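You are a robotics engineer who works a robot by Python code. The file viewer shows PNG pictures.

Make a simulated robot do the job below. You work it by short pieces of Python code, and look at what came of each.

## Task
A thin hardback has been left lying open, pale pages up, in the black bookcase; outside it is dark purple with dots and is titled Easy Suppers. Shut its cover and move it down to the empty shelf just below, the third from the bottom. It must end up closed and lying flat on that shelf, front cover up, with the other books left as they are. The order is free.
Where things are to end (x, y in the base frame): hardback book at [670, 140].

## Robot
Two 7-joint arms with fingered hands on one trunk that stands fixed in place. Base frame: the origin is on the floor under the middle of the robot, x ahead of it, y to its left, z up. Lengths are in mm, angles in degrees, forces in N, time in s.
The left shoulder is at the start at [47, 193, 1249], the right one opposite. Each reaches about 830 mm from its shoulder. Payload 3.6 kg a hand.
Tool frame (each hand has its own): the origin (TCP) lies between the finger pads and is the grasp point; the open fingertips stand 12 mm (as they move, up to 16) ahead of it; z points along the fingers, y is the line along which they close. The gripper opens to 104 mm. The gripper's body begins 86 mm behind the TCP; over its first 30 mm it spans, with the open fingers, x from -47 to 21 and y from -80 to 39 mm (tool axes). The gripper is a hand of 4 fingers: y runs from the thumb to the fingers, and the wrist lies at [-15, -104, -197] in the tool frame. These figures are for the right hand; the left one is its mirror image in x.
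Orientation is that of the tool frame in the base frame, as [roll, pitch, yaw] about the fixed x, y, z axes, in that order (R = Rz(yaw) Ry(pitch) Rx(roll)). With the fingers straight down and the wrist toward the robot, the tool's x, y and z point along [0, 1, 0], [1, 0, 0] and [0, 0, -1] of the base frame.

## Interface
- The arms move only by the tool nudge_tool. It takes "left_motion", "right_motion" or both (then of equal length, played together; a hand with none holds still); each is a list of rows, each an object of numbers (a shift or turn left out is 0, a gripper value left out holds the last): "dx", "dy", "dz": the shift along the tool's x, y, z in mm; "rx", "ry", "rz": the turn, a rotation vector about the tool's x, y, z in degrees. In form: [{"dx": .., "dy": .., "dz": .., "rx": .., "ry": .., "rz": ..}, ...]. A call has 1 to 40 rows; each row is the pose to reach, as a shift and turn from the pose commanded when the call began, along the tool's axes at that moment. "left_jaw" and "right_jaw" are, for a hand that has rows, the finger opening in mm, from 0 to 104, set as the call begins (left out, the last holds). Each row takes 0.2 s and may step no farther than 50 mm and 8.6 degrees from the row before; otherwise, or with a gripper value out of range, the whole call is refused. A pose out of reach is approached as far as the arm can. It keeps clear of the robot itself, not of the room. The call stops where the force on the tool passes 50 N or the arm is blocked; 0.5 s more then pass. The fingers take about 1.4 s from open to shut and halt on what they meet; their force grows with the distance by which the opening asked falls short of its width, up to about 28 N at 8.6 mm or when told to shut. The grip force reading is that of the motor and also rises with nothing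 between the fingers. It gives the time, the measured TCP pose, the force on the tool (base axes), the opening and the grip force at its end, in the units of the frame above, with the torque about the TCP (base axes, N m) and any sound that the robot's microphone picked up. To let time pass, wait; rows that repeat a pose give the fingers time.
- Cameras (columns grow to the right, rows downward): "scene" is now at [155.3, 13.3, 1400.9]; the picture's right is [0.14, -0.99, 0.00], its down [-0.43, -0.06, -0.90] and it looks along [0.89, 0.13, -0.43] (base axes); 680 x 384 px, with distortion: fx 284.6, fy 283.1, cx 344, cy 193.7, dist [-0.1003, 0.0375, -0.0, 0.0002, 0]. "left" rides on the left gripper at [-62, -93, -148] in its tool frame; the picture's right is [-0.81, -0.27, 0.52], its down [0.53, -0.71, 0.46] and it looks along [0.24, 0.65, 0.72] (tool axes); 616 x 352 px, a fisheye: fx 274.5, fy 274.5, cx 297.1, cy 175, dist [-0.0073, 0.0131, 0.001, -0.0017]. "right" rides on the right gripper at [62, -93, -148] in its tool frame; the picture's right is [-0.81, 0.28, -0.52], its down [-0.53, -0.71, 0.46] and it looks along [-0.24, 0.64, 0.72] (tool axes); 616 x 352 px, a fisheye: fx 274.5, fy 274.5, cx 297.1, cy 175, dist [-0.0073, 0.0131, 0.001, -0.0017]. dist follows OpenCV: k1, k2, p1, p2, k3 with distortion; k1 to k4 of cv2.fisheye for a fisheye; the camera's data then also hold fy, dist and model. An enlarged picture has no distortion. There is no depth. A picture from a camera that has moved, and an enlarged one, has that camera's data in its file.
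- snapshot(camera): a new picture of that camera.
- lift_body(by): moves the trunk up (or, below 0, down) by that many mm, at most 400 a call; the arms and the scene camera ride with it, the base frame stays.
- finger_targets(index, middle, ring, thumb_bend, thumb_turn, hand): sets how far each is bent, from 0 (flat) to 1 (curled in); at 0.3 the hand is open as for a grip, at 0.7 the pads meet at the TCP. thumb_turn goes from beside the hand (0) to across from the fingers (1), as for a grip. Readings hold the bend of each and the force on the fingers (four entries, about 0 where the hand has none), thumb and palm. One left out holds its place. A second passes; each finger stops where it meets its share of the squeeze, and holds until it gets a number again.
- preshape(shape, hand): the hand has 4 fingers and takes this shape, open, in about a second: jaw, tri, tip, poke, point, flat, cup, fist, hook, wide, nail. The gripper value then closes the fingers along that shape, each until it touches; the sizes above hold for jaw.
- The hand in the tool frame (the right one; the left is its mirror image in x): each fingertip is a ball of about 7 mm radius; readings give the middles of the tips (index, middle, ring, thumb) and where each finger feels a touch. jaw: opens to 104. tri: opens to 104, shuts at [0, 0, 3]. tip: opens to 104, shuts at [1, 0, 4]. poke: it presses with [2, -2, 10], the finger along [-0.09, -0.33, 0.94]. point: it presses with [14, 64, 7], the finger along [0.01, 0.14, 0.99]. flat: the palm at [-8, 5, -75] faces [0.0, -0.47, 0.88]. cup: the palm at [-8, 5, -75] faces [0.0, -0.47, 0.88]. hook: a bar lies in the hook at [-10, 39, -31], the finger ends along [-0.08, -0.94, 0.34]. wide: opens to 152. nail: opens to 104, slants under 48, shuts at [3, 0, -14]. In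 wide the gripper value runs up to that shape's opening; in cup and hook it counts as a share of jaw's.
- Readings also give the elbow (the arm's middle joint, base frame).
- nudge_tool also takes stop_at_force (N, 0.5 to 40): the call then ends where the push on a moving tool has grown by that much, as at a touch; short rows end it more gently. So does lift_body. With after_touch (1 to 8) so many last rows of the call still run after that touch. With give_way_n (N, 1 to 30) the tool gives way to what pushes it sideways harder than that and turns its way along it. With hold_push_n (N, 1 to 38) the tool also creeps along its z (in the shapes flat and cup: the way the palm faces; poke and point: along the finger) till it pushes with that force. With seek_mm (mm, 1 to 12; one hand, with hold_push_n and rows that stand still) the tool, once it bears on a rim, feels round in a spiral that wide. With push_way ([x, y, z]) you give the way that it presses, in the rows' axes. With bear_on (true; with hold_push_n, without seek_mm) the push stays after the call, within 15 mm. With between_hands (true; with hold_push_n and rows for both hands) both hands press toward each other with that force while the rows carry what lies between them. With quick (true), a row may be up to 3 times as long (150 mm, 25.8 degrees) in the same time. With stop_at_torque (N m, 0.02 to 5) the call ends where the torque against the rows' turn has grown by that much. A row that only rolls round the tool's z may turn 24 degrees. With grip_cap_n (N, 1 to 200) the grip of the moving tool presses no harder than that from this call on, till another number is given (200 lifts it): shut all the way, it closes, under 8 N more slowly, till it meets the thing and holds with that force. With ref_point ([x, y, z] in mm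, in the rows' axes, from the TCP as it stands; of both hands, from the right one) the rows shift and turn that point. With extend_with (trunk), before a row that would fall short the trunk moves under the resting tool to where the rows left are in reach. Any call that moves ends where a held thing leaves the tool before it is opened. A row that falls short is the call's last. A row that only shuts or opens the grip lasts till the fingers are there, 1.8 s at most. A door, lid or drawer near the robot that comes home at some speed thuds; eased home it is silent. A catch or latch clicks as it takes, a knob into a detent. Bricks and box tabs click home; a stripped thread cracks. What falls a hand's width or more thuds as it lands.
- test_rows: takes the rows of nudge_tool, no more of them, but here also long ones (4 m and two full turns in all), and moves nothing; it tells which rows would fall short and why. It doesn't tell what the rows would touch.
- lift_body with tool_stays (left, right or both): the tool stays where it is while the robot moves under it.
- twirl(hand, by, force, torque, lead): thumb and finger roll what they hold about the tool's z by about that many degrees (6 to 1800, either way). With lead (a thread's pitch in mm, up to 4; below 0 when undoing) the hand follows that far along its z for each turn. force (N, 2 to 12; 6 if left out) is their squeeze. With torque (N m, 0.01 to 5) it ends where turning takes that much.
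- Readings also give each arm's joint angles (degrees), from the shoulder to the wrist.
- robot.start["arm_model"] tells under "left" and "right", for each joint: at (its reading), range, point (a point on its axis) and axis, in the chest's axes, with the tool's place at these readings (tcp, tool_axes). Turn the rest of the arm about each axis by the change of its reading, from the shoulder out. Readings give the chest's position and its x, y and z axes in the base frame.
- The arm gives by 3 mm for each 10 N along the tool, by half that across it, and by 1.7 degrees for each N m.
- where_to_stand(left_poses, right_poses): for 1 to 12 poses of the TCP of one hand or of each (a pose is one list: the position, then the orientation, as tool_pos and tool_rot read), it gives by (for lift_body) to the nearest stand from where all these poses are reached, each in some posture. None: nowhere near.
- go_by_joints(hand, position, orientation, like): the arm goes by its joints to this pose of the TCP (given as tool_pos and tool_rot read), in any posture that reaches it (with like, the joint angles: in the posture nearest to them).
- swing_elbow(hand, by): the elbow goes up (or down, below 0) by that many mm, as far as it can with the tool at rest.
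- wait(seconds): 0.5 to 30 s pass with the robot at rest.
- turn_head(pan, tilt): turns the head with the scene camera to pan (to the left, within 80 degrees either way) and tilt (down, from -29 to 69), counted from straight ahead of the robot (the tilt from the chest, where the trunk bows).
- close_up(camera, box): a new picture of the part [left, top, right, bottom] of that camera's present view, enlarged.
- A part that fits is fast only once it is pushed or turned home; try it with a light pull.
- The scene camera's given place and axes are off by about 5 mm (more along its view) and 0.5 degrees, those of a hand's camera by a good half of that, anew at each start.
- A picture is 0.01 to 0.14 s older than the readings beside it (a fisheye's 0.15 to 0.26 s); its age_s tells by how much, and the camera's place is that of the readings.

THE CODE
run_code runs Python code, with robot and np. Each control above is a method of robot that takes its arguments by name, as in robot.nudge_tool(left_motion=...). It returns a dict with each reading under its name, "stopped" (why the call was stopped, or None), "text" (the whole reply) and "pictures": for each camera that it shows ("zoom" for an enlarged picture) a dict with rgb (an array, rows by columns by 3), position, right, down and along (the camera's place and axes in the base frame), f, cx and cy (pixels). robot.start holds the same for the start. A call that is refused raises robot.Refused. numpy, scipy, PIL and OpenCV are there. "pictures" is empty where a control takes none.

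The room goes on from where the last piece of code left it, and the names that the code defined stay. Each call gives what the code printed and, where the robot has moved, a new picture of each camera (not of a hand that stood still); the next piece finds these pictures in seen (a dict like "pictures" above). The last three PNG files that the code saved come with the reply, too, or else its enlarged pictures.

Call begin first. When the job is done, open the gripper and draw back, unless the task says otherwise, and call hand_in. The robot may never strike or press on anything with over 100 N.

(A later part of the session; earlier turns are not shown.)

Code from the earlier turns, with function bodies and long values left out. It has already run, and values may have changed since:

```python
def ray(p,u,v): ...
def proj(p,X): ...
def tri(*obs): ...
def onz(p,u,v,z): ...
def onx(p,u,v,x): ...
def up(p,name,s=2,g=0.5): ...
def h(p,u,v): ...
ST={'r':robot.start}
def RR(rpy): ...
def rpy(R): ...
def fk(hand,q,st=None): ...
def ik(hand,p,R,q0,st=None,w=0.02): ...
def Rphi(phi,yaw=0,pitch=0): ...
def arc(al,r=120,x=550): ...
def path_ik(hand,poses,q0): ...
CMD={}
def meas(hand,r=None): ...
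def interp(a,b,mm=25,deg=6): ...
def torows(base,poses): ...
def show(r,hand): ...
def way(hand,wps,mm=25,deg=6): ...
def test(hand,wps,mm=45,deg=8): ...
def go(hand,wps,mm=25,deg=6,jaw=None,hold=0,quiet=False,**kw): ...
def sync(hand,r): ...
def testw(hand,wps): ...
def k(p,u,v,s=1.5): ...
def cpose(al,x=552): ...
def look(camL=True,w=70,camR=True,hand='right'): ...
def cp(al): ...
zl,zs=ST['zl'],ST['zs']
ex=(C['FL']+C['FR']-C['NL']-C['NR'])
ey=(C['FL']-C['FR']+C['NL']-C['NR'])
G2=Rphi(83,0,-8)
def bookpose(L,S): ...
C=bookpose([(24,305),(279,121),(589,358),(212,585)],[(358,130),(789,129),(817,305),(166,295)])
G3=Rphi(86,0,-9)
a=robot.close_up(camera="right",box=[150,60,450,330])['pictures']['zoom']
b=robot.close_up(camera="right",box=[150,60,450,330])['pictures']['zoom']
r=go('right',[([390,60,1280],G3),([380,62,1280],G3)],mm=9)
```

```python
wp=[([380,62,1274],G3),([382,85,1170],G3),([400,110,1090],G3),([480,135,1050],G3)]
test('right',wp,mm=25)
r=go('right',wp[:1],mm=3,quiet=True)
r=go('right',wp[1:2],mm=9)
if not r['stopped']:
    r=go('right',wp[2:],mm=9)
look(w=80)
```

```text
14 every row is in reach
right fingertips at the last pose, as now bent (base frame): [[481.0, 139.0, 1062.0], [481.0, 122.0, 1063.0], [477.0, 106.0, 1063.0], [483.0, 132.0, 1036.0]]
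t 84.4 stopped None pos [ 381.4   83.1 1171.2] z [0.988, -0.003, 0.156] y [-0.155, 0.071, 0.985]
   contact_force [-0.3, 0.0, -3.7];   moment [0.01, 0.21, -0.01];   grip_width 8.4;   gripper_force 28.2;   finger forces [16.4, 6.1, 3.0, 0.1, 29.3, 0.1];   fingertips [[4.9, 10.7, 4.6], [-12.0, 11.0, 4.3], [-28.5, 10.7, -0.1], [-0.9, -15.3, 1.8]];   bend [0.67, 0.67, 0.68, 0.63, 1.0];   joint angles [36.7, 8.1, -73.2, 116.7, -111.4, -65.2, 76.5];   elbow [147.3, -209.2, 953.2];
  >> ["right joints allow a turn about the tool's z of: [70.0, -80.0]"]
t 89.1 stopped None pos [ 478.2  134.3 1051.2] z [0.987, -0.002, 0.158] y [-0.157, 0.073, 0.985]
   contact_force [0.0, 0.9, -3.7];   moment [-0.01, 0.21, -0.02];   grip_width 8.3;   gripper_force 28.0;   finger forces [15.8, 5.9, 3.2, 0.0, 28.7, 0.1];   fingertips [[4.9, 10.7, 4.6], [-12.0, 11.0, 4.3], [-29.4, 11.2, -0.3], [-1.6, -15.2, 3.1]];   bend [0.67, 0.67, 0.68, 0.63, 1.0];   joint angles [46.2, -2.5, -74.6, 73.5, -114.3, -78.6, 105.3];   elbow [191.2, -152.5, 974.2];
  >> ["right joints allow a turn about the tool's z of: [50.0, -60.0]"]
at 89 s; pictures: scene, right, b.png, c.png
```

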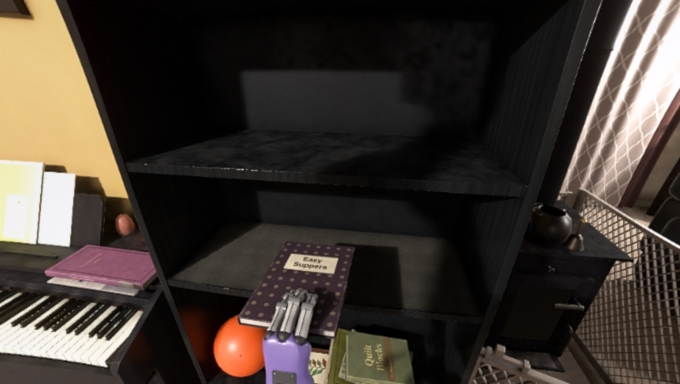

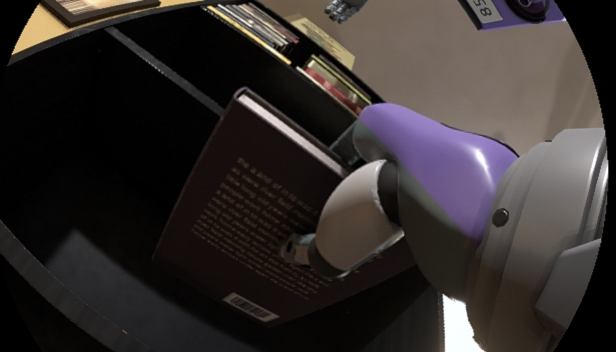

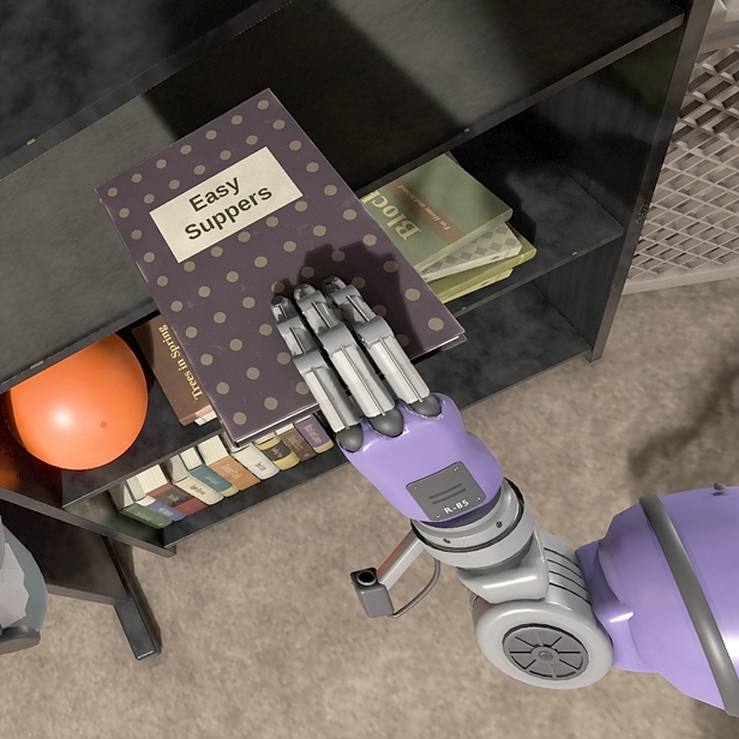

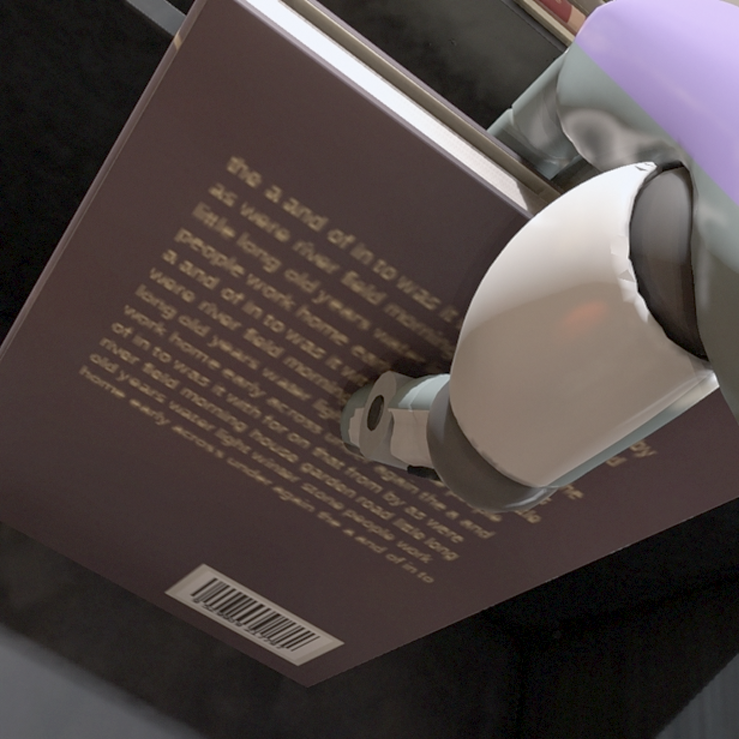

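```python
r=robot.lift_body(by=-100,tool_stays='right');sync('right',r);show(r,'right');print(r['chest position'],r['chest axes'],r['left_tool_pos'],r['left_elbow'],r['trunk travel left (down, up)'])
CMD['left']=meas('left',r)
```

```text
t 91.3 stopped None pos [ 477.9  134.2 1051.2] z [0.988, -0.001, 0.156] y [-0.156, 0.073, 0.985]
   contact_force [0.9, -0.2, -3.5];   moment [0.0, 0.19, 0.02];   grip_width 8.3;   gripper_force 28.6;   finger forces [15.8, 6.0, 3.1, 0.0, 28.5, 0.0];   fingertips [[4.9, 10.7, 4.6], [-12.0, 11.0, 4.3], [-29.4, 11.2, -0.3], [-2.3, -15.6, 3.3]];   bend [0.67, 0.68, 0.68, 0.63, 1.0];   joint angles [54.6, -1.0, -69.8, 97.3, -110.0, -65.9, 86.0];   elbow [213.1, -157.3, 861.9];
[58.7, -0.4, 1154.8] [[0.8667, 0.0, -0.4988], [0.0, 1.0, 0.0], [0.4988, 0.0, 0.8667]] [363.8, 211.7, 1414.2] [100.9, 355.9, 1410.4] [-375.0, 161.0]
at 91 s; pictures: scene, left
```

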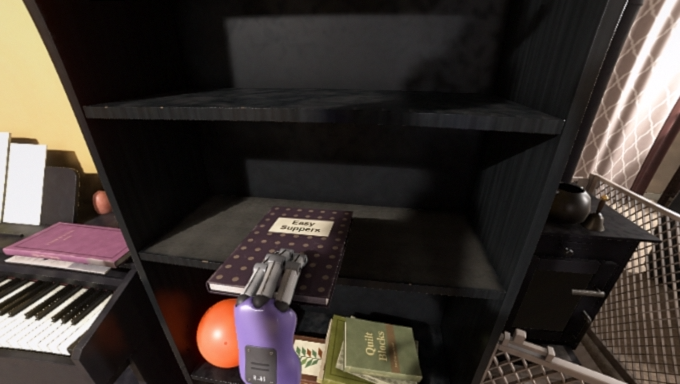

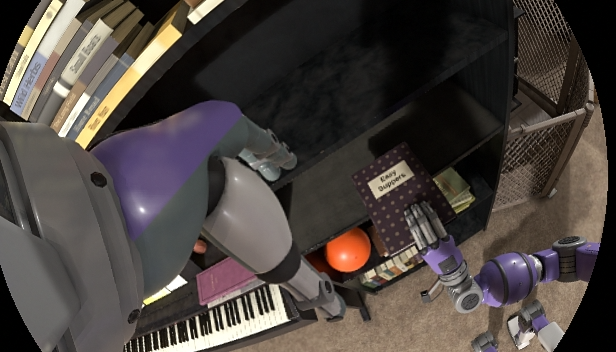

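```python
G4=Rphi(85.5,1,-9)
test('right',[([552,143,1000],G4),([552,143,955],G4),([470,143,960],G4),([470,143,960],Rphi(86,0,0)),([565,143,960],Rphi(86,0,0))],mm=20)
print(robot.where_to_stand(right_poses=[[552,143,955]+rpy(G4),[470,143,955]+rpy(G4)])['text'])
```

```text
20 every row is in reach
right fingertips at the last pose, as now bent (base frame): [[570.0, 148.0, 970.0], [570.0, 131.0, 971.0], [566.0, 114.0, 972.0], [569.0, 140.0, 943.0]]
by: -100.0
at 91 s; pictures: scene
```

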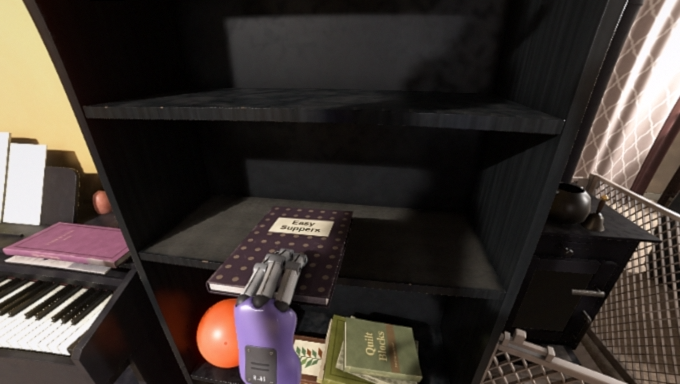

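```python
r=go('right',[([552,143,1020],G4),([554,143,997],G4)],mm=7)
look(w=60)
r=robot.close_up(camera="scene",box=[210,180,400,300]); ST['zs']=r['pictures']['zoom']; up(ST['zs'],'a.png',1.5,0.6)
```

```text
t 94.9 stopped None pos [554.5 141.1 995.9] z [0.988, 0.009, 0.154] y [-0.155, 0.071, 0.985]
   contact_force [0.8, 0.2, -3.7];   moment [0.0, 0.18, 0.0];   grip_width 8.9;   gripper_force 28.5;   finger forces [16.0, 6.3, 2.6, 0.0, 28.6, 0.1];   fingertips [[4.6, 9.3, 3.9], [-11.1, 9.5, 3.1], [-28.2, 11.2, -0.5], [-0.8, -15.6, 3.4]];   bend [0.67, 0.68, 0.68, 0.64, 1.0];   joint angles [71.8, -1.9, -82.2, 74.5, -97.0, -80.5, 101.6];   elbow [287.6, -154.0, 912.0];
  >> ["right joints allow a turn about the tool's z of: [70.0, -210.0]"]
at 95 s; pictures: scene, right, b.png, c.png, a.png
```

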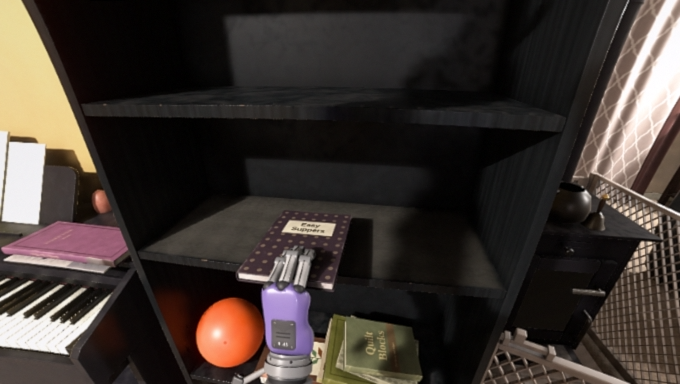

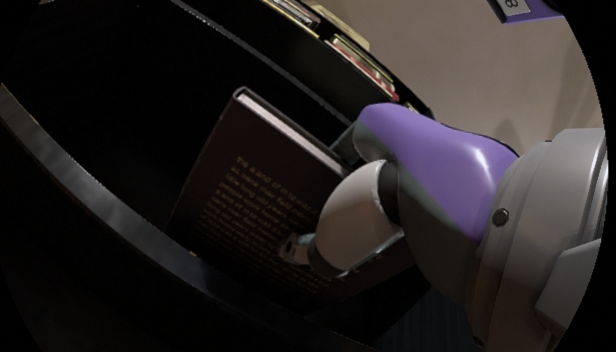

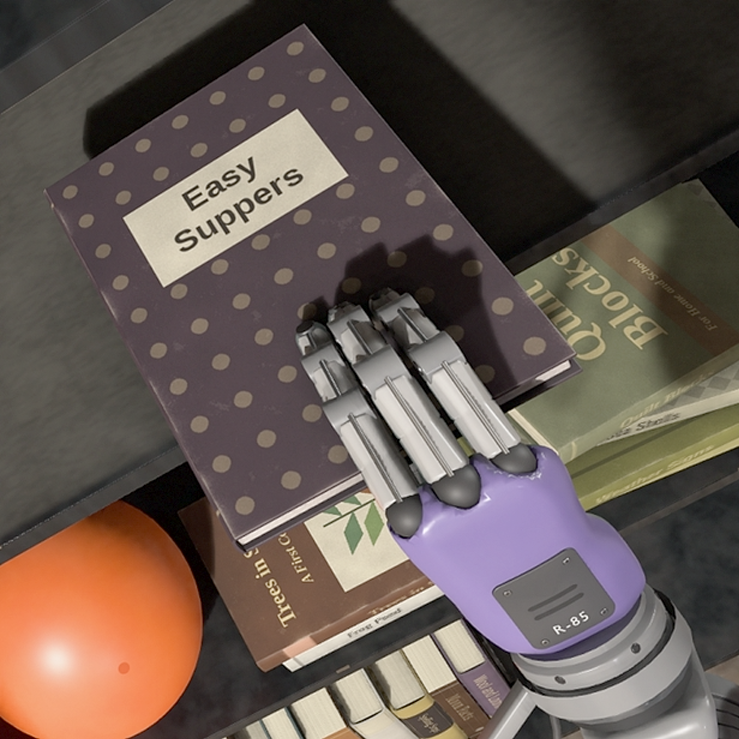

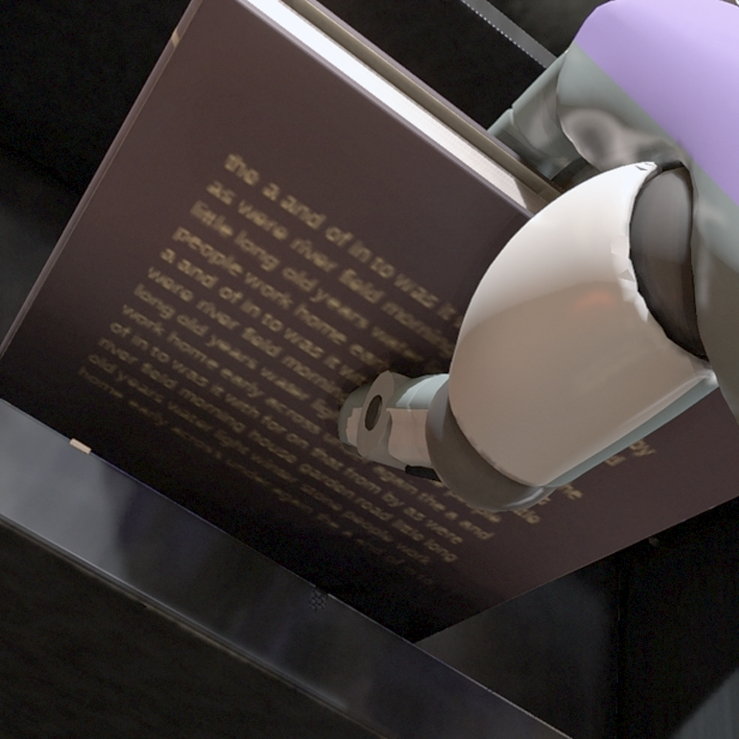

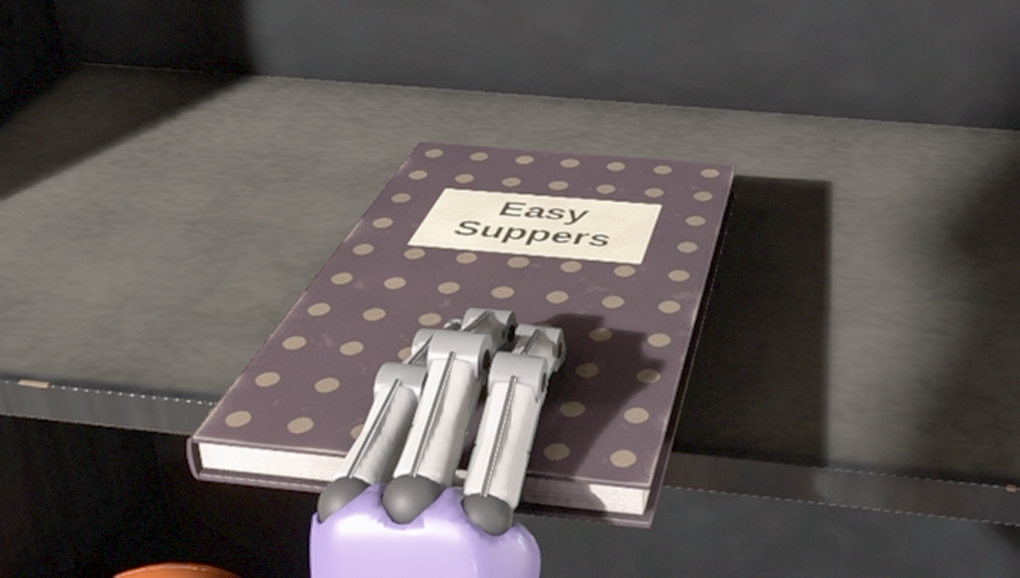

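```python
zl,zr,zs=ST['zl'],ST['zr'],ST['zs']
C=bookpose([(48,189),(304,24),(578,353),(234,539)],[(418,143),(735,165),(657,487),(194,436)])
def plane(p,a,b):
    o,d1=ray(*a);o,d2=ray(*b);n=np.cross(d1,d2);n/=np.linalg.norm(n);return n,n@o
n1,c1=plane(zr,k(zr,0,398,1.2),k(zr,415,641,1.2))
for q in [(33,383),(200,402),(700,457),(1012,488)]:
    o,d=ray(*k(zs,*q));print(o+d*(c1-n1@o)/(n1@d))
for q in [(5,547),(175,447),(600,205),(735,130)]:
    o,d=ray(*k(zl,*q,1.2));print(o+d*(c1-n1@o)/(n1@d))
print(onz(*k(zs,400,87),954),onz(*k(zs,1000,128),954))
```

```text
FL [713.  215.6 990.7] [3.7, 3.7]
FR [716.9  67.5 988.4] [3.3, 3.3]
NR [501.8  67.  997.4] [3.0, 3.0]
NL [ 500.2  216.6 1000.7] [2.9, 2.9]
pitch up -2.5 roll 1.1 yaw -0.1 centre [608.  141.7 994.3]
[573.  334.2 947.7]
[571.7 263.1 947.5]
[568.9  65.8 947.4]
[568.3 -47.1 947.8]
[575.  320.5 948.7]
[576.2 224.  949.9]
[576.1  11.6 951.1]
[575.4 -48.5 951.2]
[834.  274.8 954. ] [831.8 -58.7 954. ]
at 95 s; pictures: none, as the robot has not moved
```

```python
G5=Rphi(84.7,1,-10)
r=go('right',[([553,142,980],G5)],mm=4,deg=1,quiet=True)
r=go('right',[([553,142,954],G5)],mm=1.5,stop_at_force=3)
r=robot.wait(seconds=1);show(r,'right');ST['r']=r
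look(w=60)
r=robot.close_up(camera="scene",box=[210,190,400,310]); ST['zs']=r['pictures']['zoom']; up(ST['zs'],'a.png',1.5,0.6)
```

```text
!! stop/short stopped in row 15 (right hand): the force on the tool changed by as much as was asked; the commanded pose now lies on the row's line, as far along as the tool got 6.7 0.2
t 99.9 stopped stopped in row 15 (right hand): the force on the tool changed by as much as was asked; the commanded pose now lies on the row's line, as far along as the tool got pos [553.9 141.  960.6] z [0.985, 0.015, 0.173] y [-0.174, 0.088, 0.981]
   contact_force [0.0, 0.5, -2.7];   moment [0.04, 0.1, 0.03];   grip_width 9.2;   gripper_force 27.9;   finger forces [16.2, 6.0, 1.7, 0.0, 26.2, 0.0];   fingertips [[5.1, 11.0, 3.9], [-11.0, 11.9, 3.3], [-28.0, 10.2, -0.6], [0.3, -14.7, 3.5]];   bend [0.67, 0.68, 0.69, 0.64, 1.0];   joint angles [72.2, -3.3, -87.3, 66.3, -97.0, -85.6, 107.1];   elbow [286.1, -143.7, 911.1];
  >> ["right joints allow a turn about the tool's z of: [50.0, -220.0]", "stopped in row 15 (right hand): the force on the tool changed by as much as was asked; the commanded pose now lies on the row's line, as far along as the tool got"]
t 100.9 stopped None pos [553.9 140.9 960.6] z [0.985, 0.019, 0.173] y [-0.174, 0.085, 0.981]
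   contact_force [0.8, -0.2, -2.2];   moment [0.05, 0.13, 0.02];   grip_width 9.2;   gripper_force 28.1;   finger forces [16.1, 5.9, 1.7, 0.1, 26.6, 0.1];   fingertips [[5.1, 11.0, 3.9], [-11.0, 11.9, 3.3], [-28.0, 10.2, -0.6], [0.3, -14.7, 3.5]];   bend [0.67, 0.68, 0.69, 0.64, 1.0];   joint angles [72.2, -3.4, -87.3, 66.3, -97.0, -85.6, 107.1];   elbow [286.1, -143.7, 911.1];
at 101 s; pictures: scene, right, b.png, c.png, a.png
```

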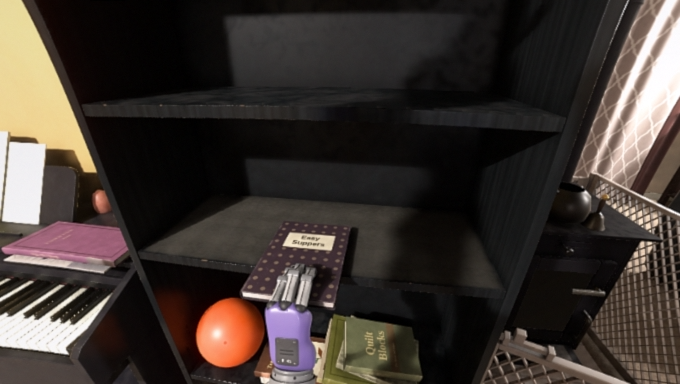

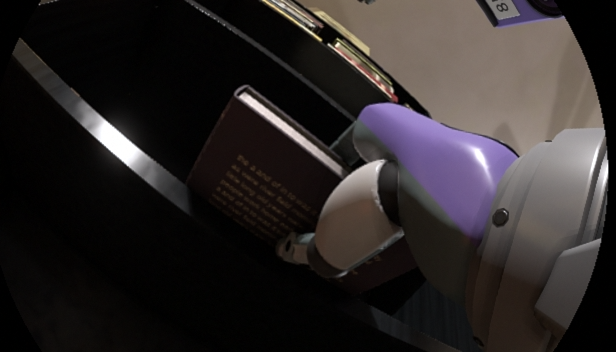

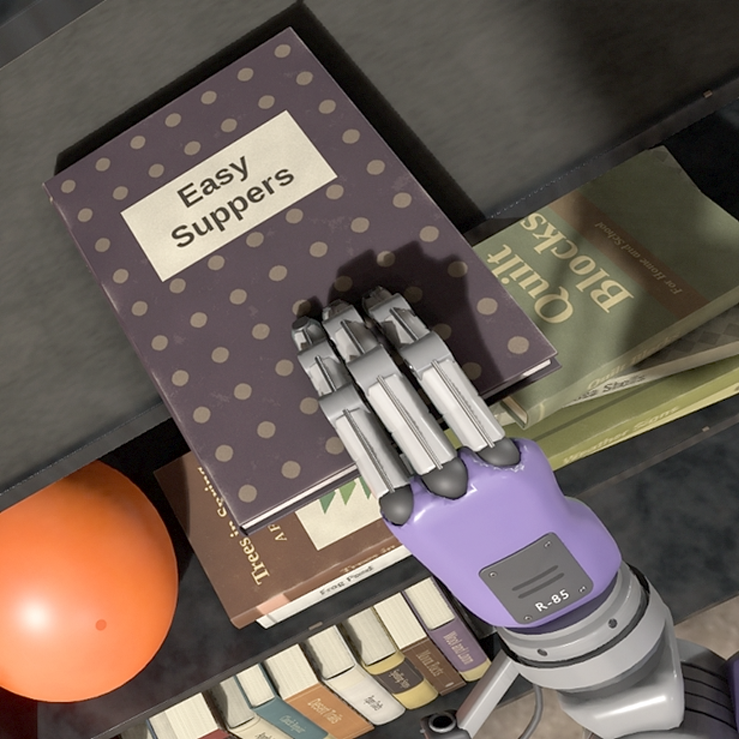

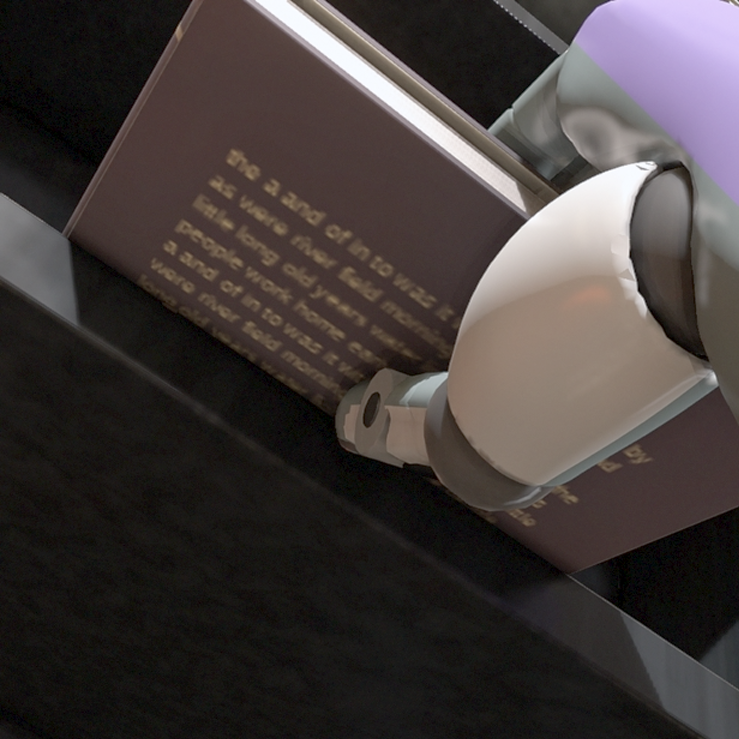

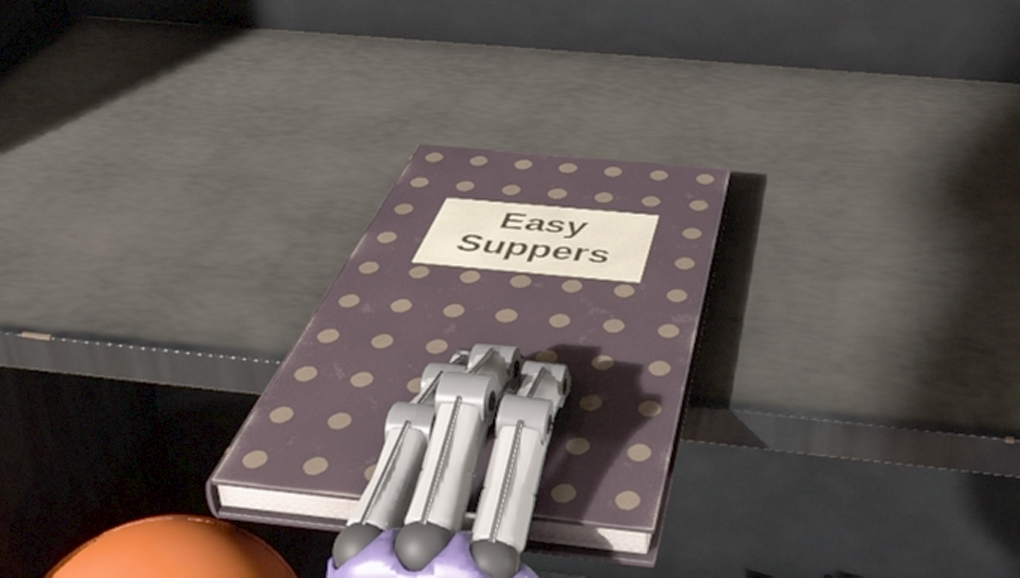

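```python
p=CMD['right'][0].copy()
G6=Rphi(85,1,-9)
r=go('right',[(p+[0,0,-1],G6)],mm=1,deg=0.5,quiet=True)
r=go('right',[CMD['right']],jaw=38,hold=5)
look(w=60)
```

```text
t 103.9 stopped None pos [553.6 140.5 960.8] z [0.987, 0.018, 0.159] y [-0.16, 0.089, 0.983]
   contact_force [0.0, -0.8, 0.0];   moment [-0.02, 0.0, -0.02];   grip_width 36.0;   gripper_force 0.0;   finger forces [0.1, 0.0, 0.0, 0.0, 0.1, 0.0];   fingertips [[5.5, 25.7, 4.2], [-11.1, 25.6, 4.2], [-28.7, 25.9, -0.6], [-0.2, -26.5, 2.2]];   bend [0.55, 0.56, 0.56, 0.56, 1.0];   joint angles [71.9, -2.9, -87.0, 67.7, -96.4, -85.1, 106.1];   elbow [280.6, -147.2, 910.1];
  >> ["right joints allow a turn about the tool's z of: [60.0, -220.0]"]
at 104 s; pictures: scene, right, b.png, c.png
```

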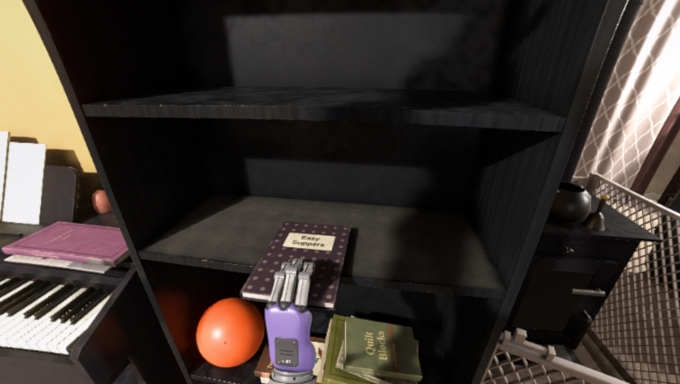

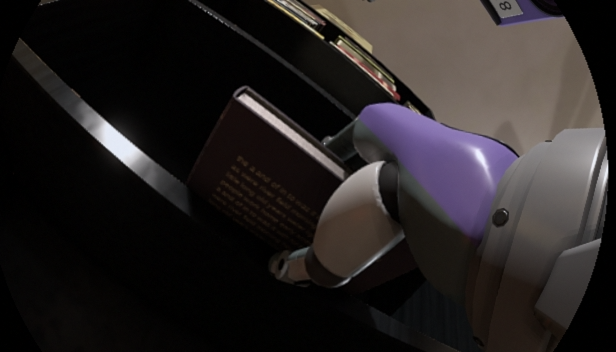

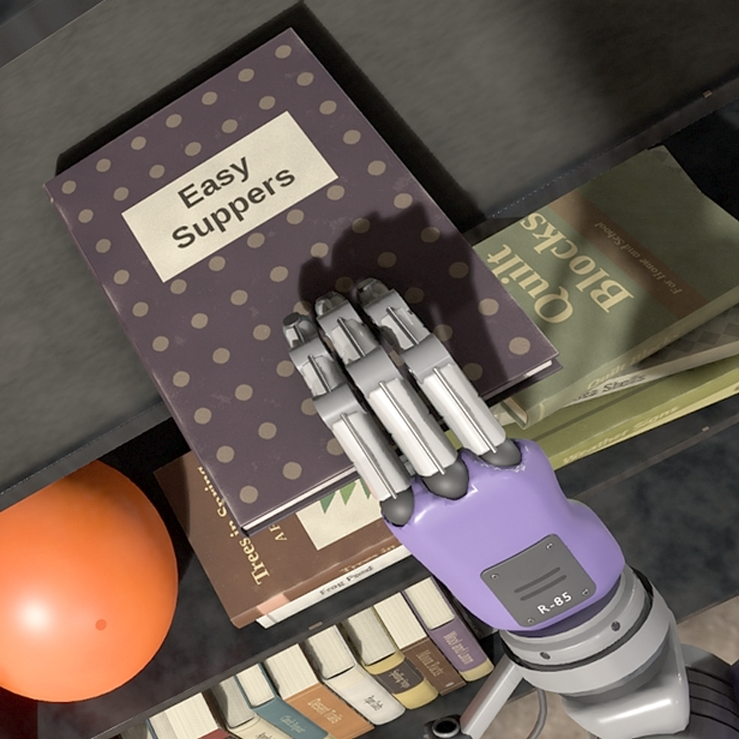

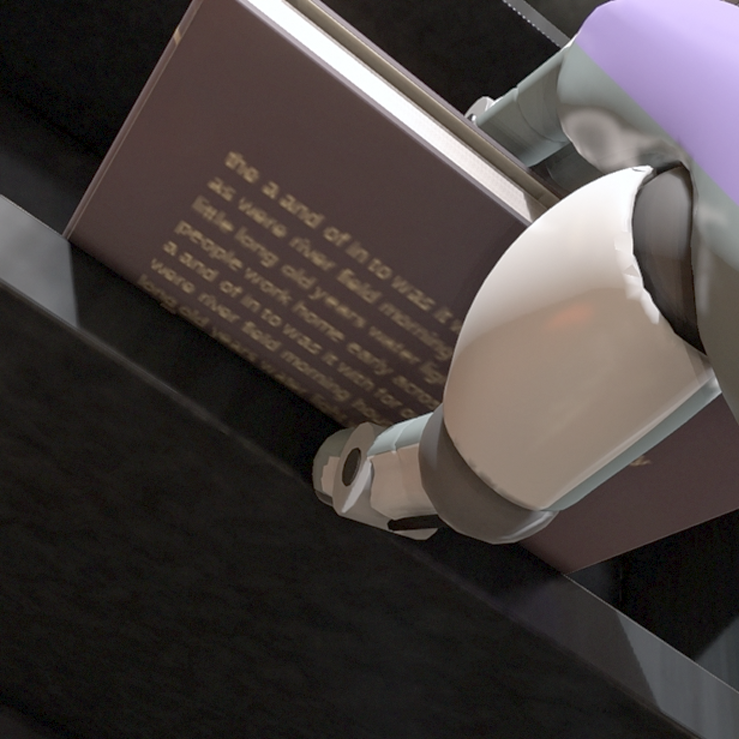

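```python
G7=Rphi(90,0,0)
r=go('right',[([535,141,960.5],Rphi(88,0,-3)),([470,142,960.5],G7)],mm=5,deg=2,stop_at_force=3,quiet=True)
print(r['stopped'])
GP=Rphi(90,0,6)
r=go('right',[([470,144,953],GP)],mm=4,deg=2,jaw=4,hold=4)
look(w=70)
r=robot.close_up(camera="scene",box=[210,190,400,310]); ST['zs']=r['pictures']['zoom']; up(ST['zs'],'a.png',1.5,0.6)
p,R=meas('right');print(np.array(ST['r']['right_fingertips'])@R.T+p)
```

```text
None
t 109.7 stopped None pos [469.7 144.6 953.5] z [0.995, 0.006, -0.105] y [0.105, -0.003, 0.995]
   contact_force [0.8, -0.5, -0.6];   moment [-0.02, 0.0, 0.05];   grip_width 3.4;   gripper_force 0.1;   finger forces [0.1, 0.1, 0.0, 0.0, 0.0, 0.1];   fingertips [[5.3, 9.5, 4.1], [-11.1, 8.9, 4.1], [-26.7, 9.4, -0.5], [-0.6, -10.6, 2.9]];   bend [0.68, 0.68, 0.68, 0.69, 1.0];   joint angles [61.2, -0.8, -86.4, 91.6, -89.7, -86.3, 87.9];   elbow [237.4, -158.2, 876.9];
  >> ["right joints allow a turn about the tool's z of: [60.0, -210.0]"]
[[474.7 149.9 962.5]
 [474.8 133.5 961.9]
 [470.3 117.9 962.8]
 [471.5 144.  942.7]]
at 110 s; pictures: scene, right, b.png, c.png, a.png
```

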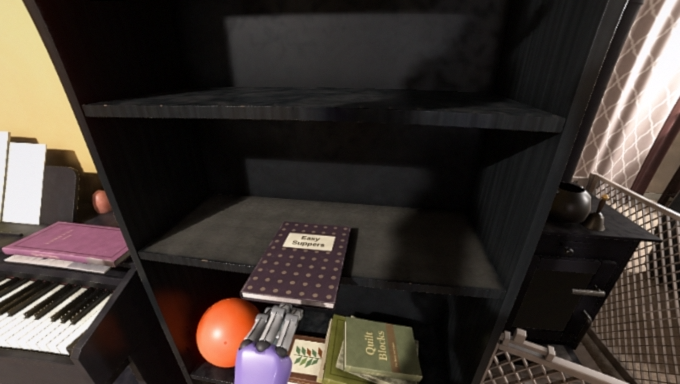

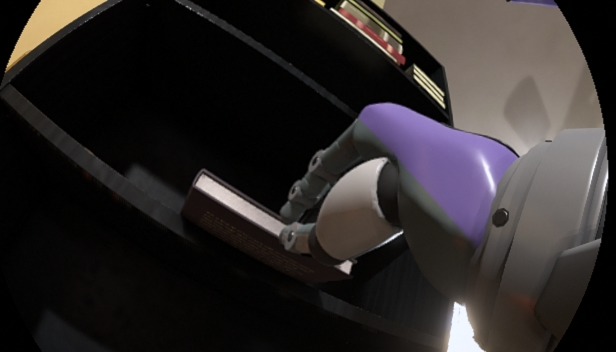

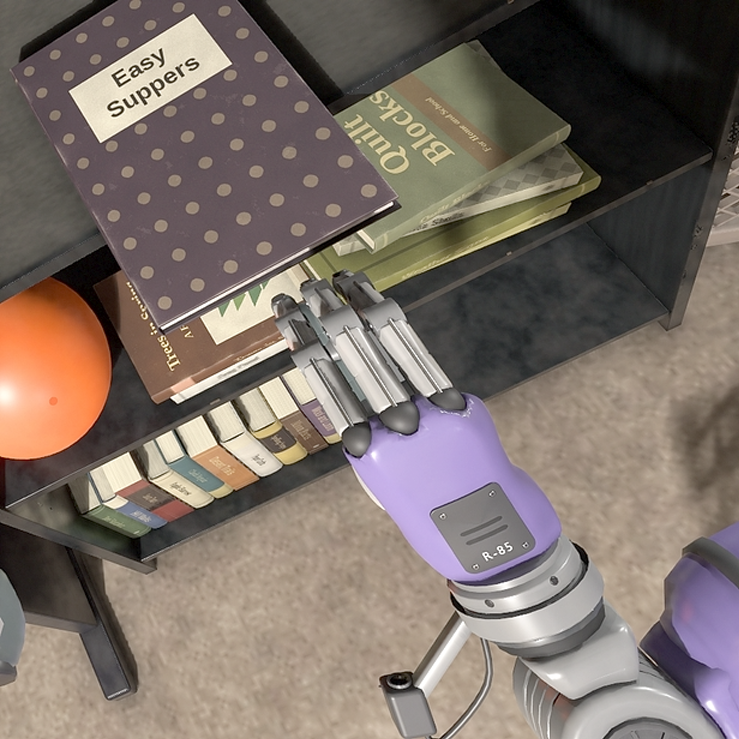

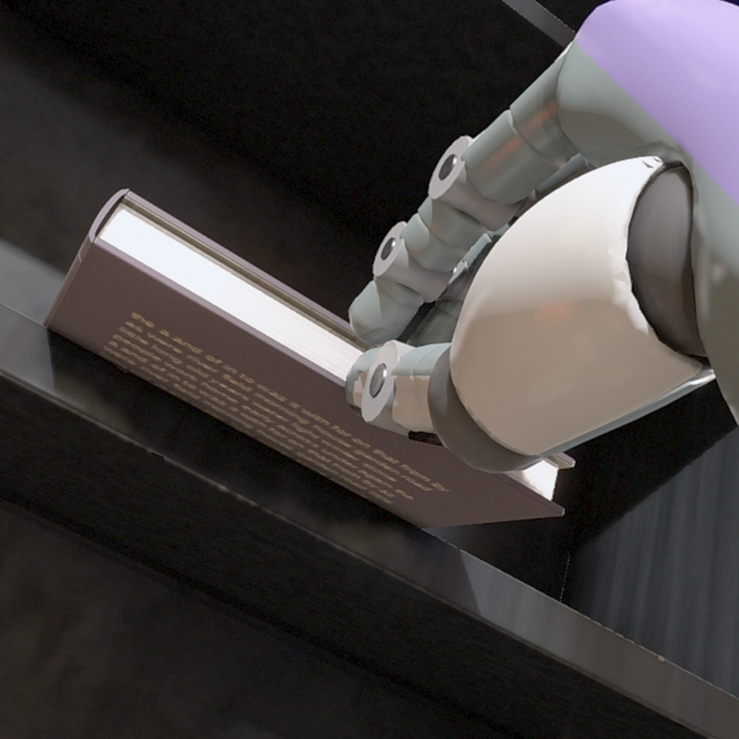

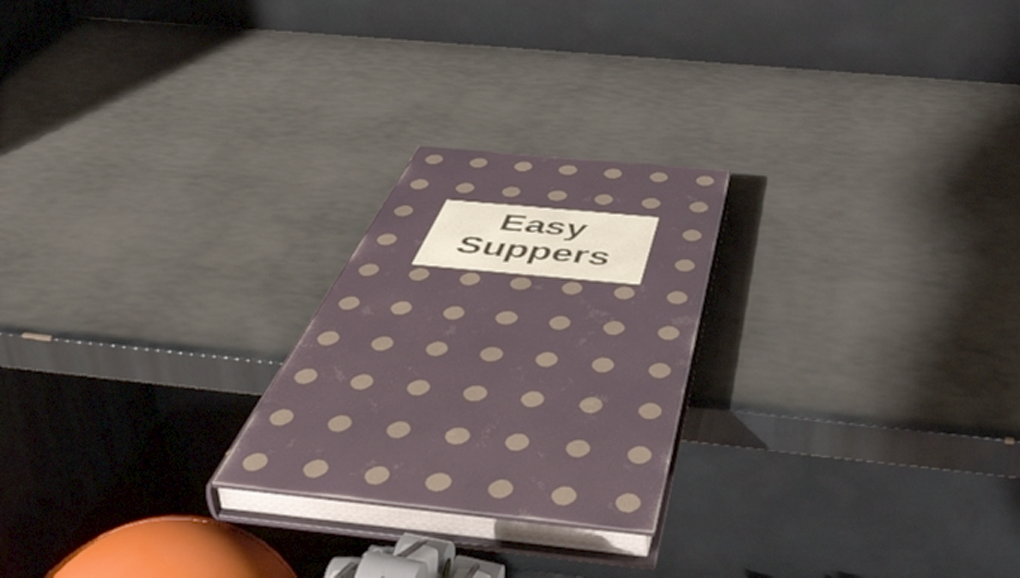

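```python
zl,zr,zs=ST['zl'],ST['zr'],ST['zs']
NL,e=tri(k(zl,160,324,1.2),k(zr,129,190,1.2),k(zs,214,481));print(NL,e)
NR,e=tri(k(zl,398,194,1.2),k(zr,575,461,1.2),k(zs,657,531));print(NR,e)
print(onx(*k(zr,96,236,1.2),NL[0]),onx(*k(zr,129,190,1.2),NL[0]),onx(*k(zr,564,513,1.2),NR[0]),onx(*k(zr,575,461,1.2),NR[0]))
r=go('right',[([484,143.5,951],GP),([530,143.5,951],GP)],mm=3,stop_at_force=7)
look(w=70)
```

```text
[495.8 214.4 967.5] [4.8, 2.1, 3.4]
[497.4  66.8 966.4] [4.1, 0.8, 4.1]
[495.8 216.6 953.3] [495.8 216.4 968.3] [497.4  66.5 951.4] [497.4  66.4 967.3]
t 114.9 stopped None pos [529.4 144.5 950.8] z [0.995, 0.004, -0.105] y [0.105, -0.003, 0.995]
   contact_force [-2.0, -0.4, 0.7];   moment [0.02, 0.0, 0.02];   grip_width 3.5;   gripper_force 0.0;   finger forces [1.7, 0.1, 0.0, 0.0, 0.0, 0.1];   fingertips [[5.3, 9.5, 4.1], [-11.1, 8.9, 4.1], [-26.7, 9.4, -0.5], [-0.6, -10.6, 2.9]];   bend [0.68, 0.68, 0.68, 0.69, 1.0];   joint angles [68.8, -1.6, -85.7, 82.8, -83.0, -85.0, 95.3];   elbow [271.8, -156.4, 899.9];
  >> ["right joints allow a turn about the tool's z of: [70.0, -200.0]"]
at 115 s; pictures: scene, right, b.png, c.png
```

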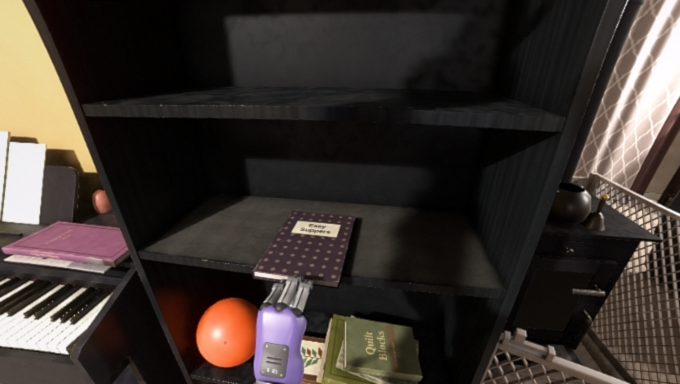

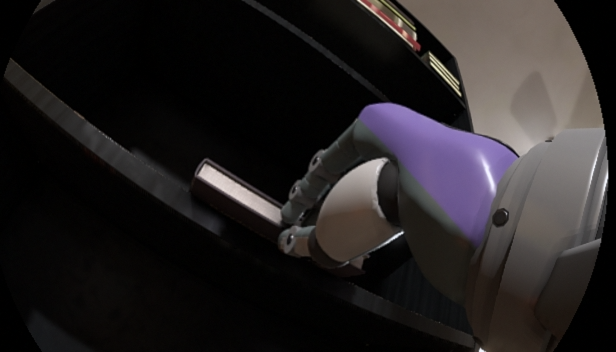

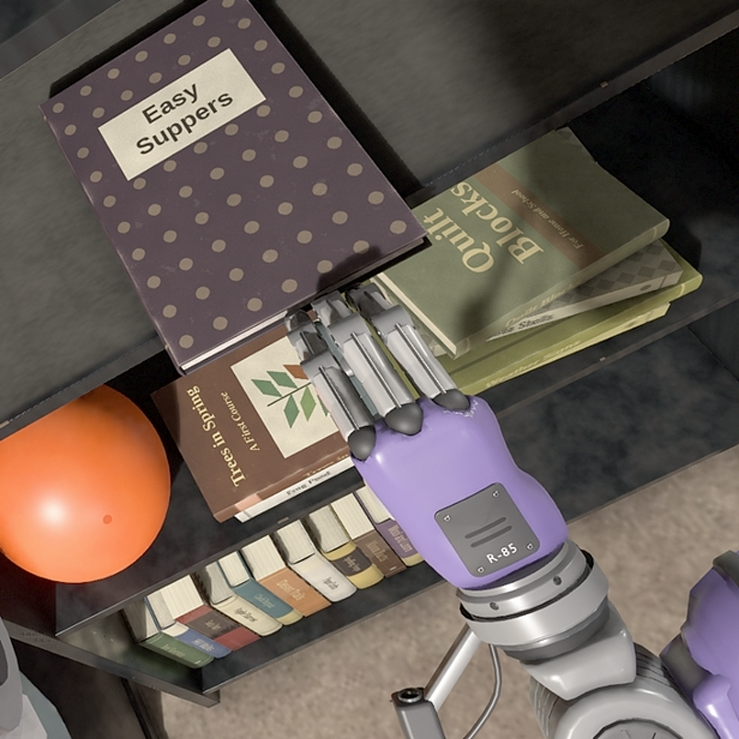

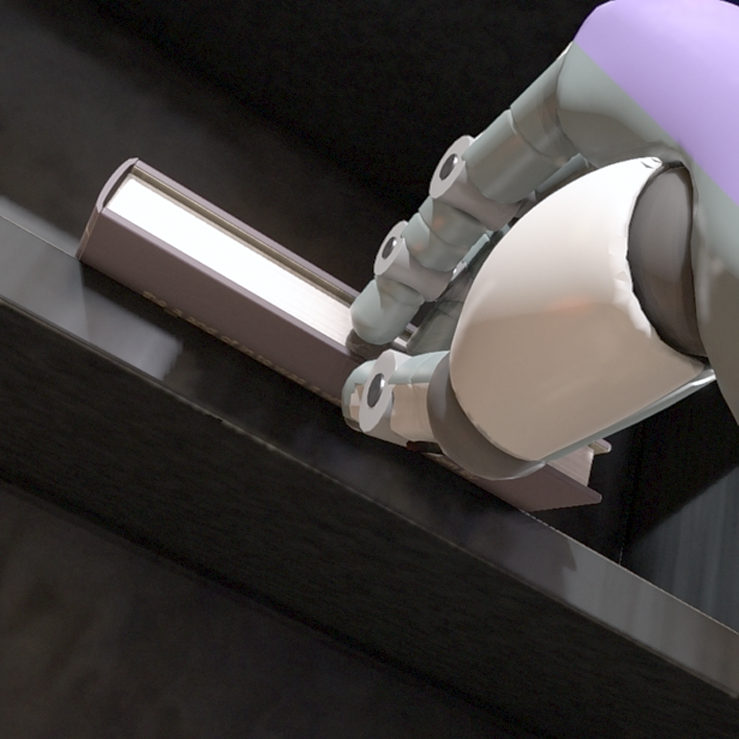

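```python
zl,zr=ST['zl'],ST['zr']
for a,b in [((179,364),(137,159)),((427,233),(611,446))]: print(tri(k(zl,*a,1.2),k(zr,*b,1.2)))
print(onz(*k(zl,41,105,1.2),968),onz(*k(zl,179,364,1.2),968),onz(*k(zl,427,233,1.2),968))
print(onz(*k(zr,78,258,1.2),951),onz(*k(zr,526,512,1.2),951))
GP2=Rphi(90,2,6)
r=go('right',[([535,143.5,951],GP2),([559,143.5,951],GP2)],mm=2,deg=1,stop_at_force=5)
r=go('right',[([520,143.5,951],GP2)],mm=6,quiet=True)
look(w=80)
r=robot.close_up(camera="scene",box=[210,180,400,300]); ST['zs']=r['pictures']['zoom']; up(ST['zs'],'a.png',1.5,0.6)
```

```text
(array([545.3, 215.3, 968.8]), [4.0, 4.0])
(array([542.7,  65.9, 968.2]), [1.1, 1.1])
[757.5 206.9 968. ] [545.9 211.4 968. ] [542.1  65.  968. ]
[573.7 219.  951. ] [576.   67.4 951. ]
t 118.4 stopped None pos [558.1 143.8 950.9] z [0.994, 0.037, -0.103] y [0.103, 0.0, 0.995]
   contact_force [-1.6, -0.3, -0.5];   moment [-0.01, 0.0, -0.02];   grip_width 4.0;   gripper_force 0.1;   finger forces [1.1, 0.3, 0.0, 0.0, 0.1, 0.0];   fingertips [[5.3, 9.5, 4.1], [-11.1, 8.9, 4.1], [-26.7, 9.4, -0.5], [-0.6, -10.6, 2.9]];   bend [0.69, 0.69, 0.68, 0.69, 1.0];   joint angles [71.0, -1.4, -84.2, 78.9, -81.7, -81.2, 99.9];   elbow [281.3, -153.4, 907.9];
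  >> ["right joints allow a turn about the tool's z of: [80.0, -190.0]"]
at 120 s; pictures: scene, right, b.png, c.png, a.png
```

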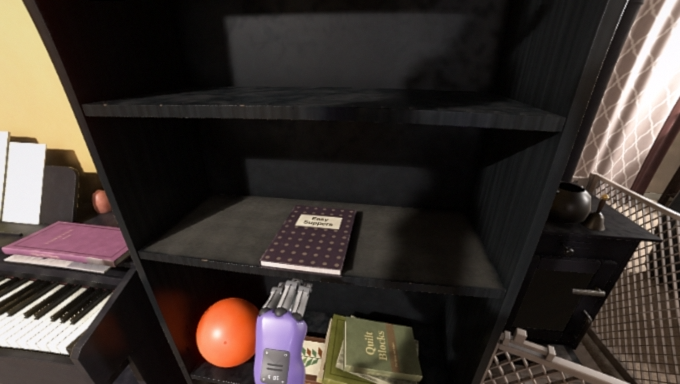

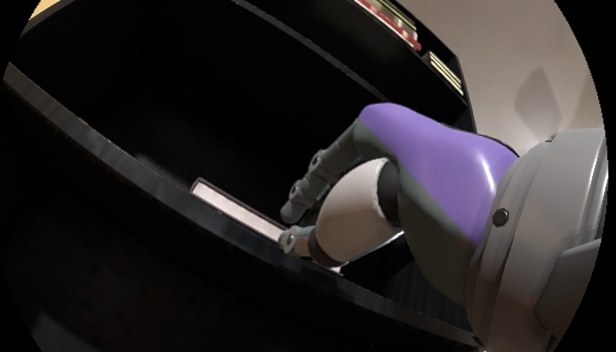

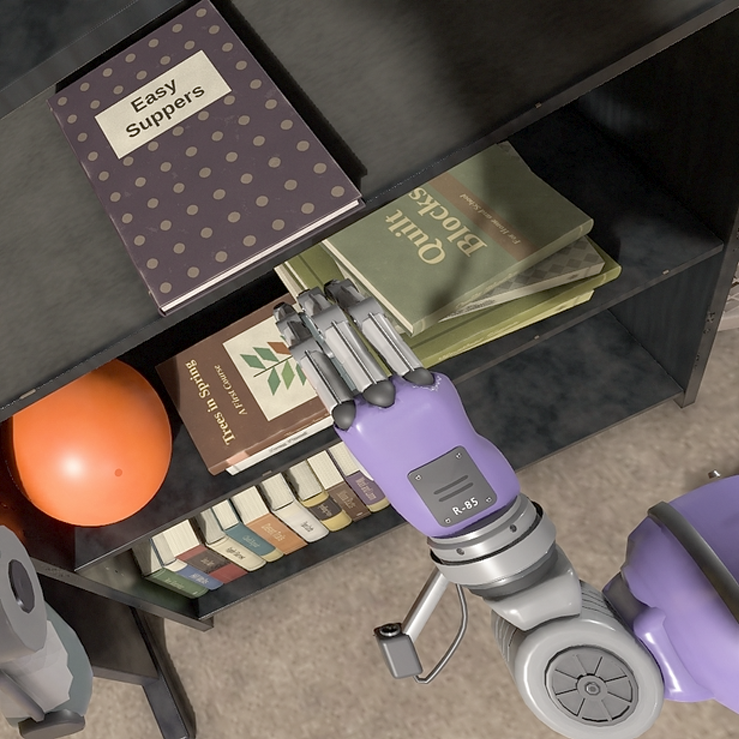

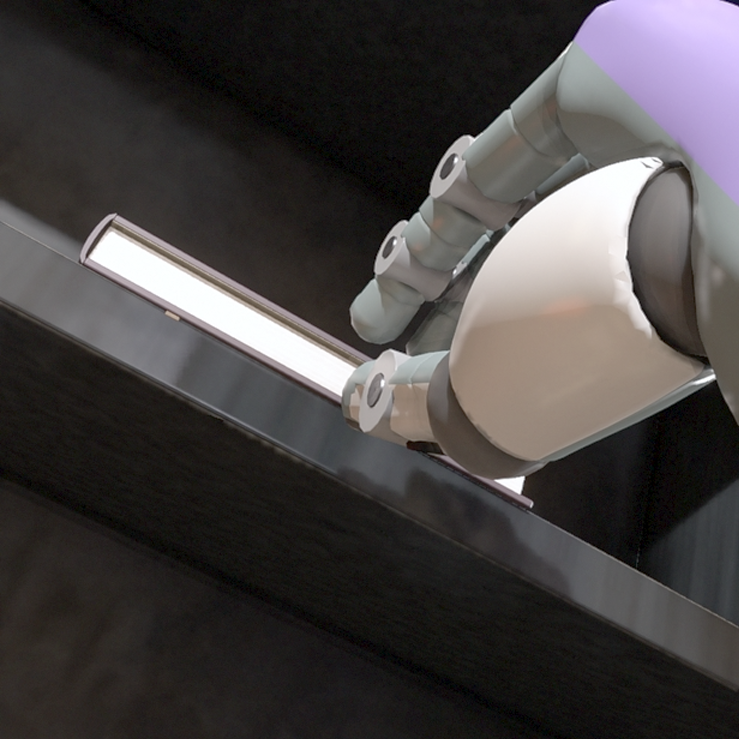

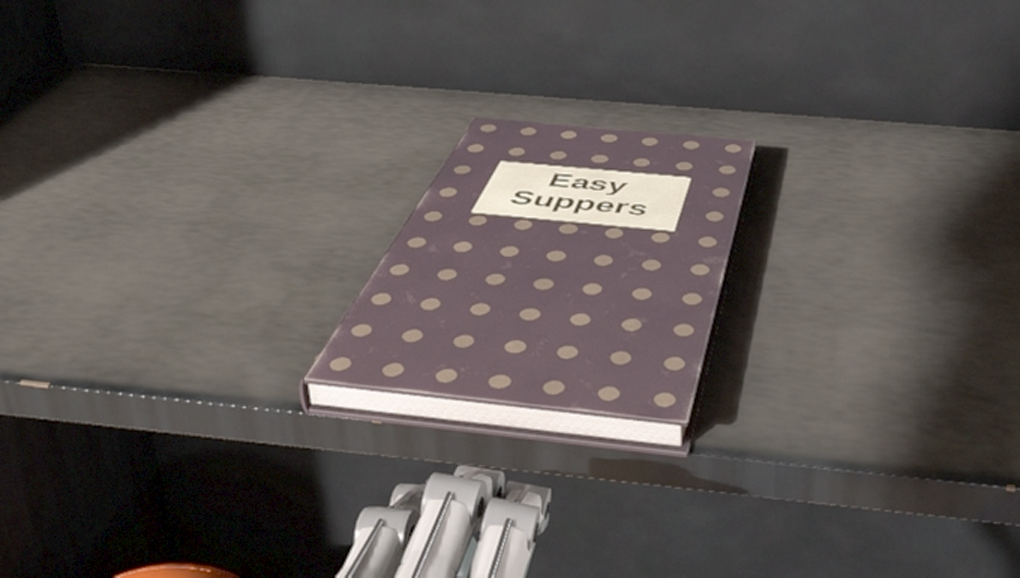

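```python
C=bookpose([(51,98),(208,-1),(360,193),(160,306)],[(474,118),(755,140),(689,420),(307,378)])
wp=[([430,110,960],GP2),([410,30,1000],Rphi(90,2,0))]
test('right',wp,mm=25)
r=go('right',wp[:1],mm=15,quiet=True)
r=go('right',wp[1:],mm=15,jaw=90)
r=robot.wait(seconds=2)
r=robot.close_up(camera="scene",box=[130,90,520,384]); up(r['pictures']['zoom'],'a.png',1.5,0.6)
```

```text
FL [780.3 209.1 970.2] [5.3, 5.3]
FR [781.3  64.  966.9] [3.8, 3.8]
NR [574.4  66.9 962.4] [4.1, 4.1]
NL [573.2 213.8 966.2] [3.8, 3.8]
pitch up 1.2 roll 1.4 yaw -1.1 centre [677.3 138.4 966.4]
8 every row is in reach
right fingertips at the last pose, as now bent (base frame): [[414.0, 36.0, 1009.0], [415.0, 19.0, 1009.0], [411.0, 3.0, 1010.0], [413.0, 30.0, 990.0]]
t 123.8 stopped None pos [ 411.3   29.  1001.2] z [0.999, 0.038, 0.0] y [-0.0, -0.0, 1.0]
   contact_force [1.6, -0.1, 0.5];   moment [0.02, -0.02, -0.01];   grip_width 92.0;   gripper_force 0.1;   finger forces [0.0, 0.0, 0.0, 0.0, 0.0, 0.1];   fingertips [[7.0, 51.5, 4.9], [-10.8, 52.7, 3.6], [-28.1, 52.8, 0.5], [-0.1, -53.1, 3.2]];   bend [0.35, 0.35, 0.35, 0.34, 0.98];   joint angles [63.4, 21.9, -93.6, 121.4, -95.3, -90.6, 81.6];   elbow [238.8, -281.9, 888.0];
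  >> ["right joints allow a turn about the tool's z of: [140.0, -70.0]"]
at 126 s; pictures: scene, right, a.png
```

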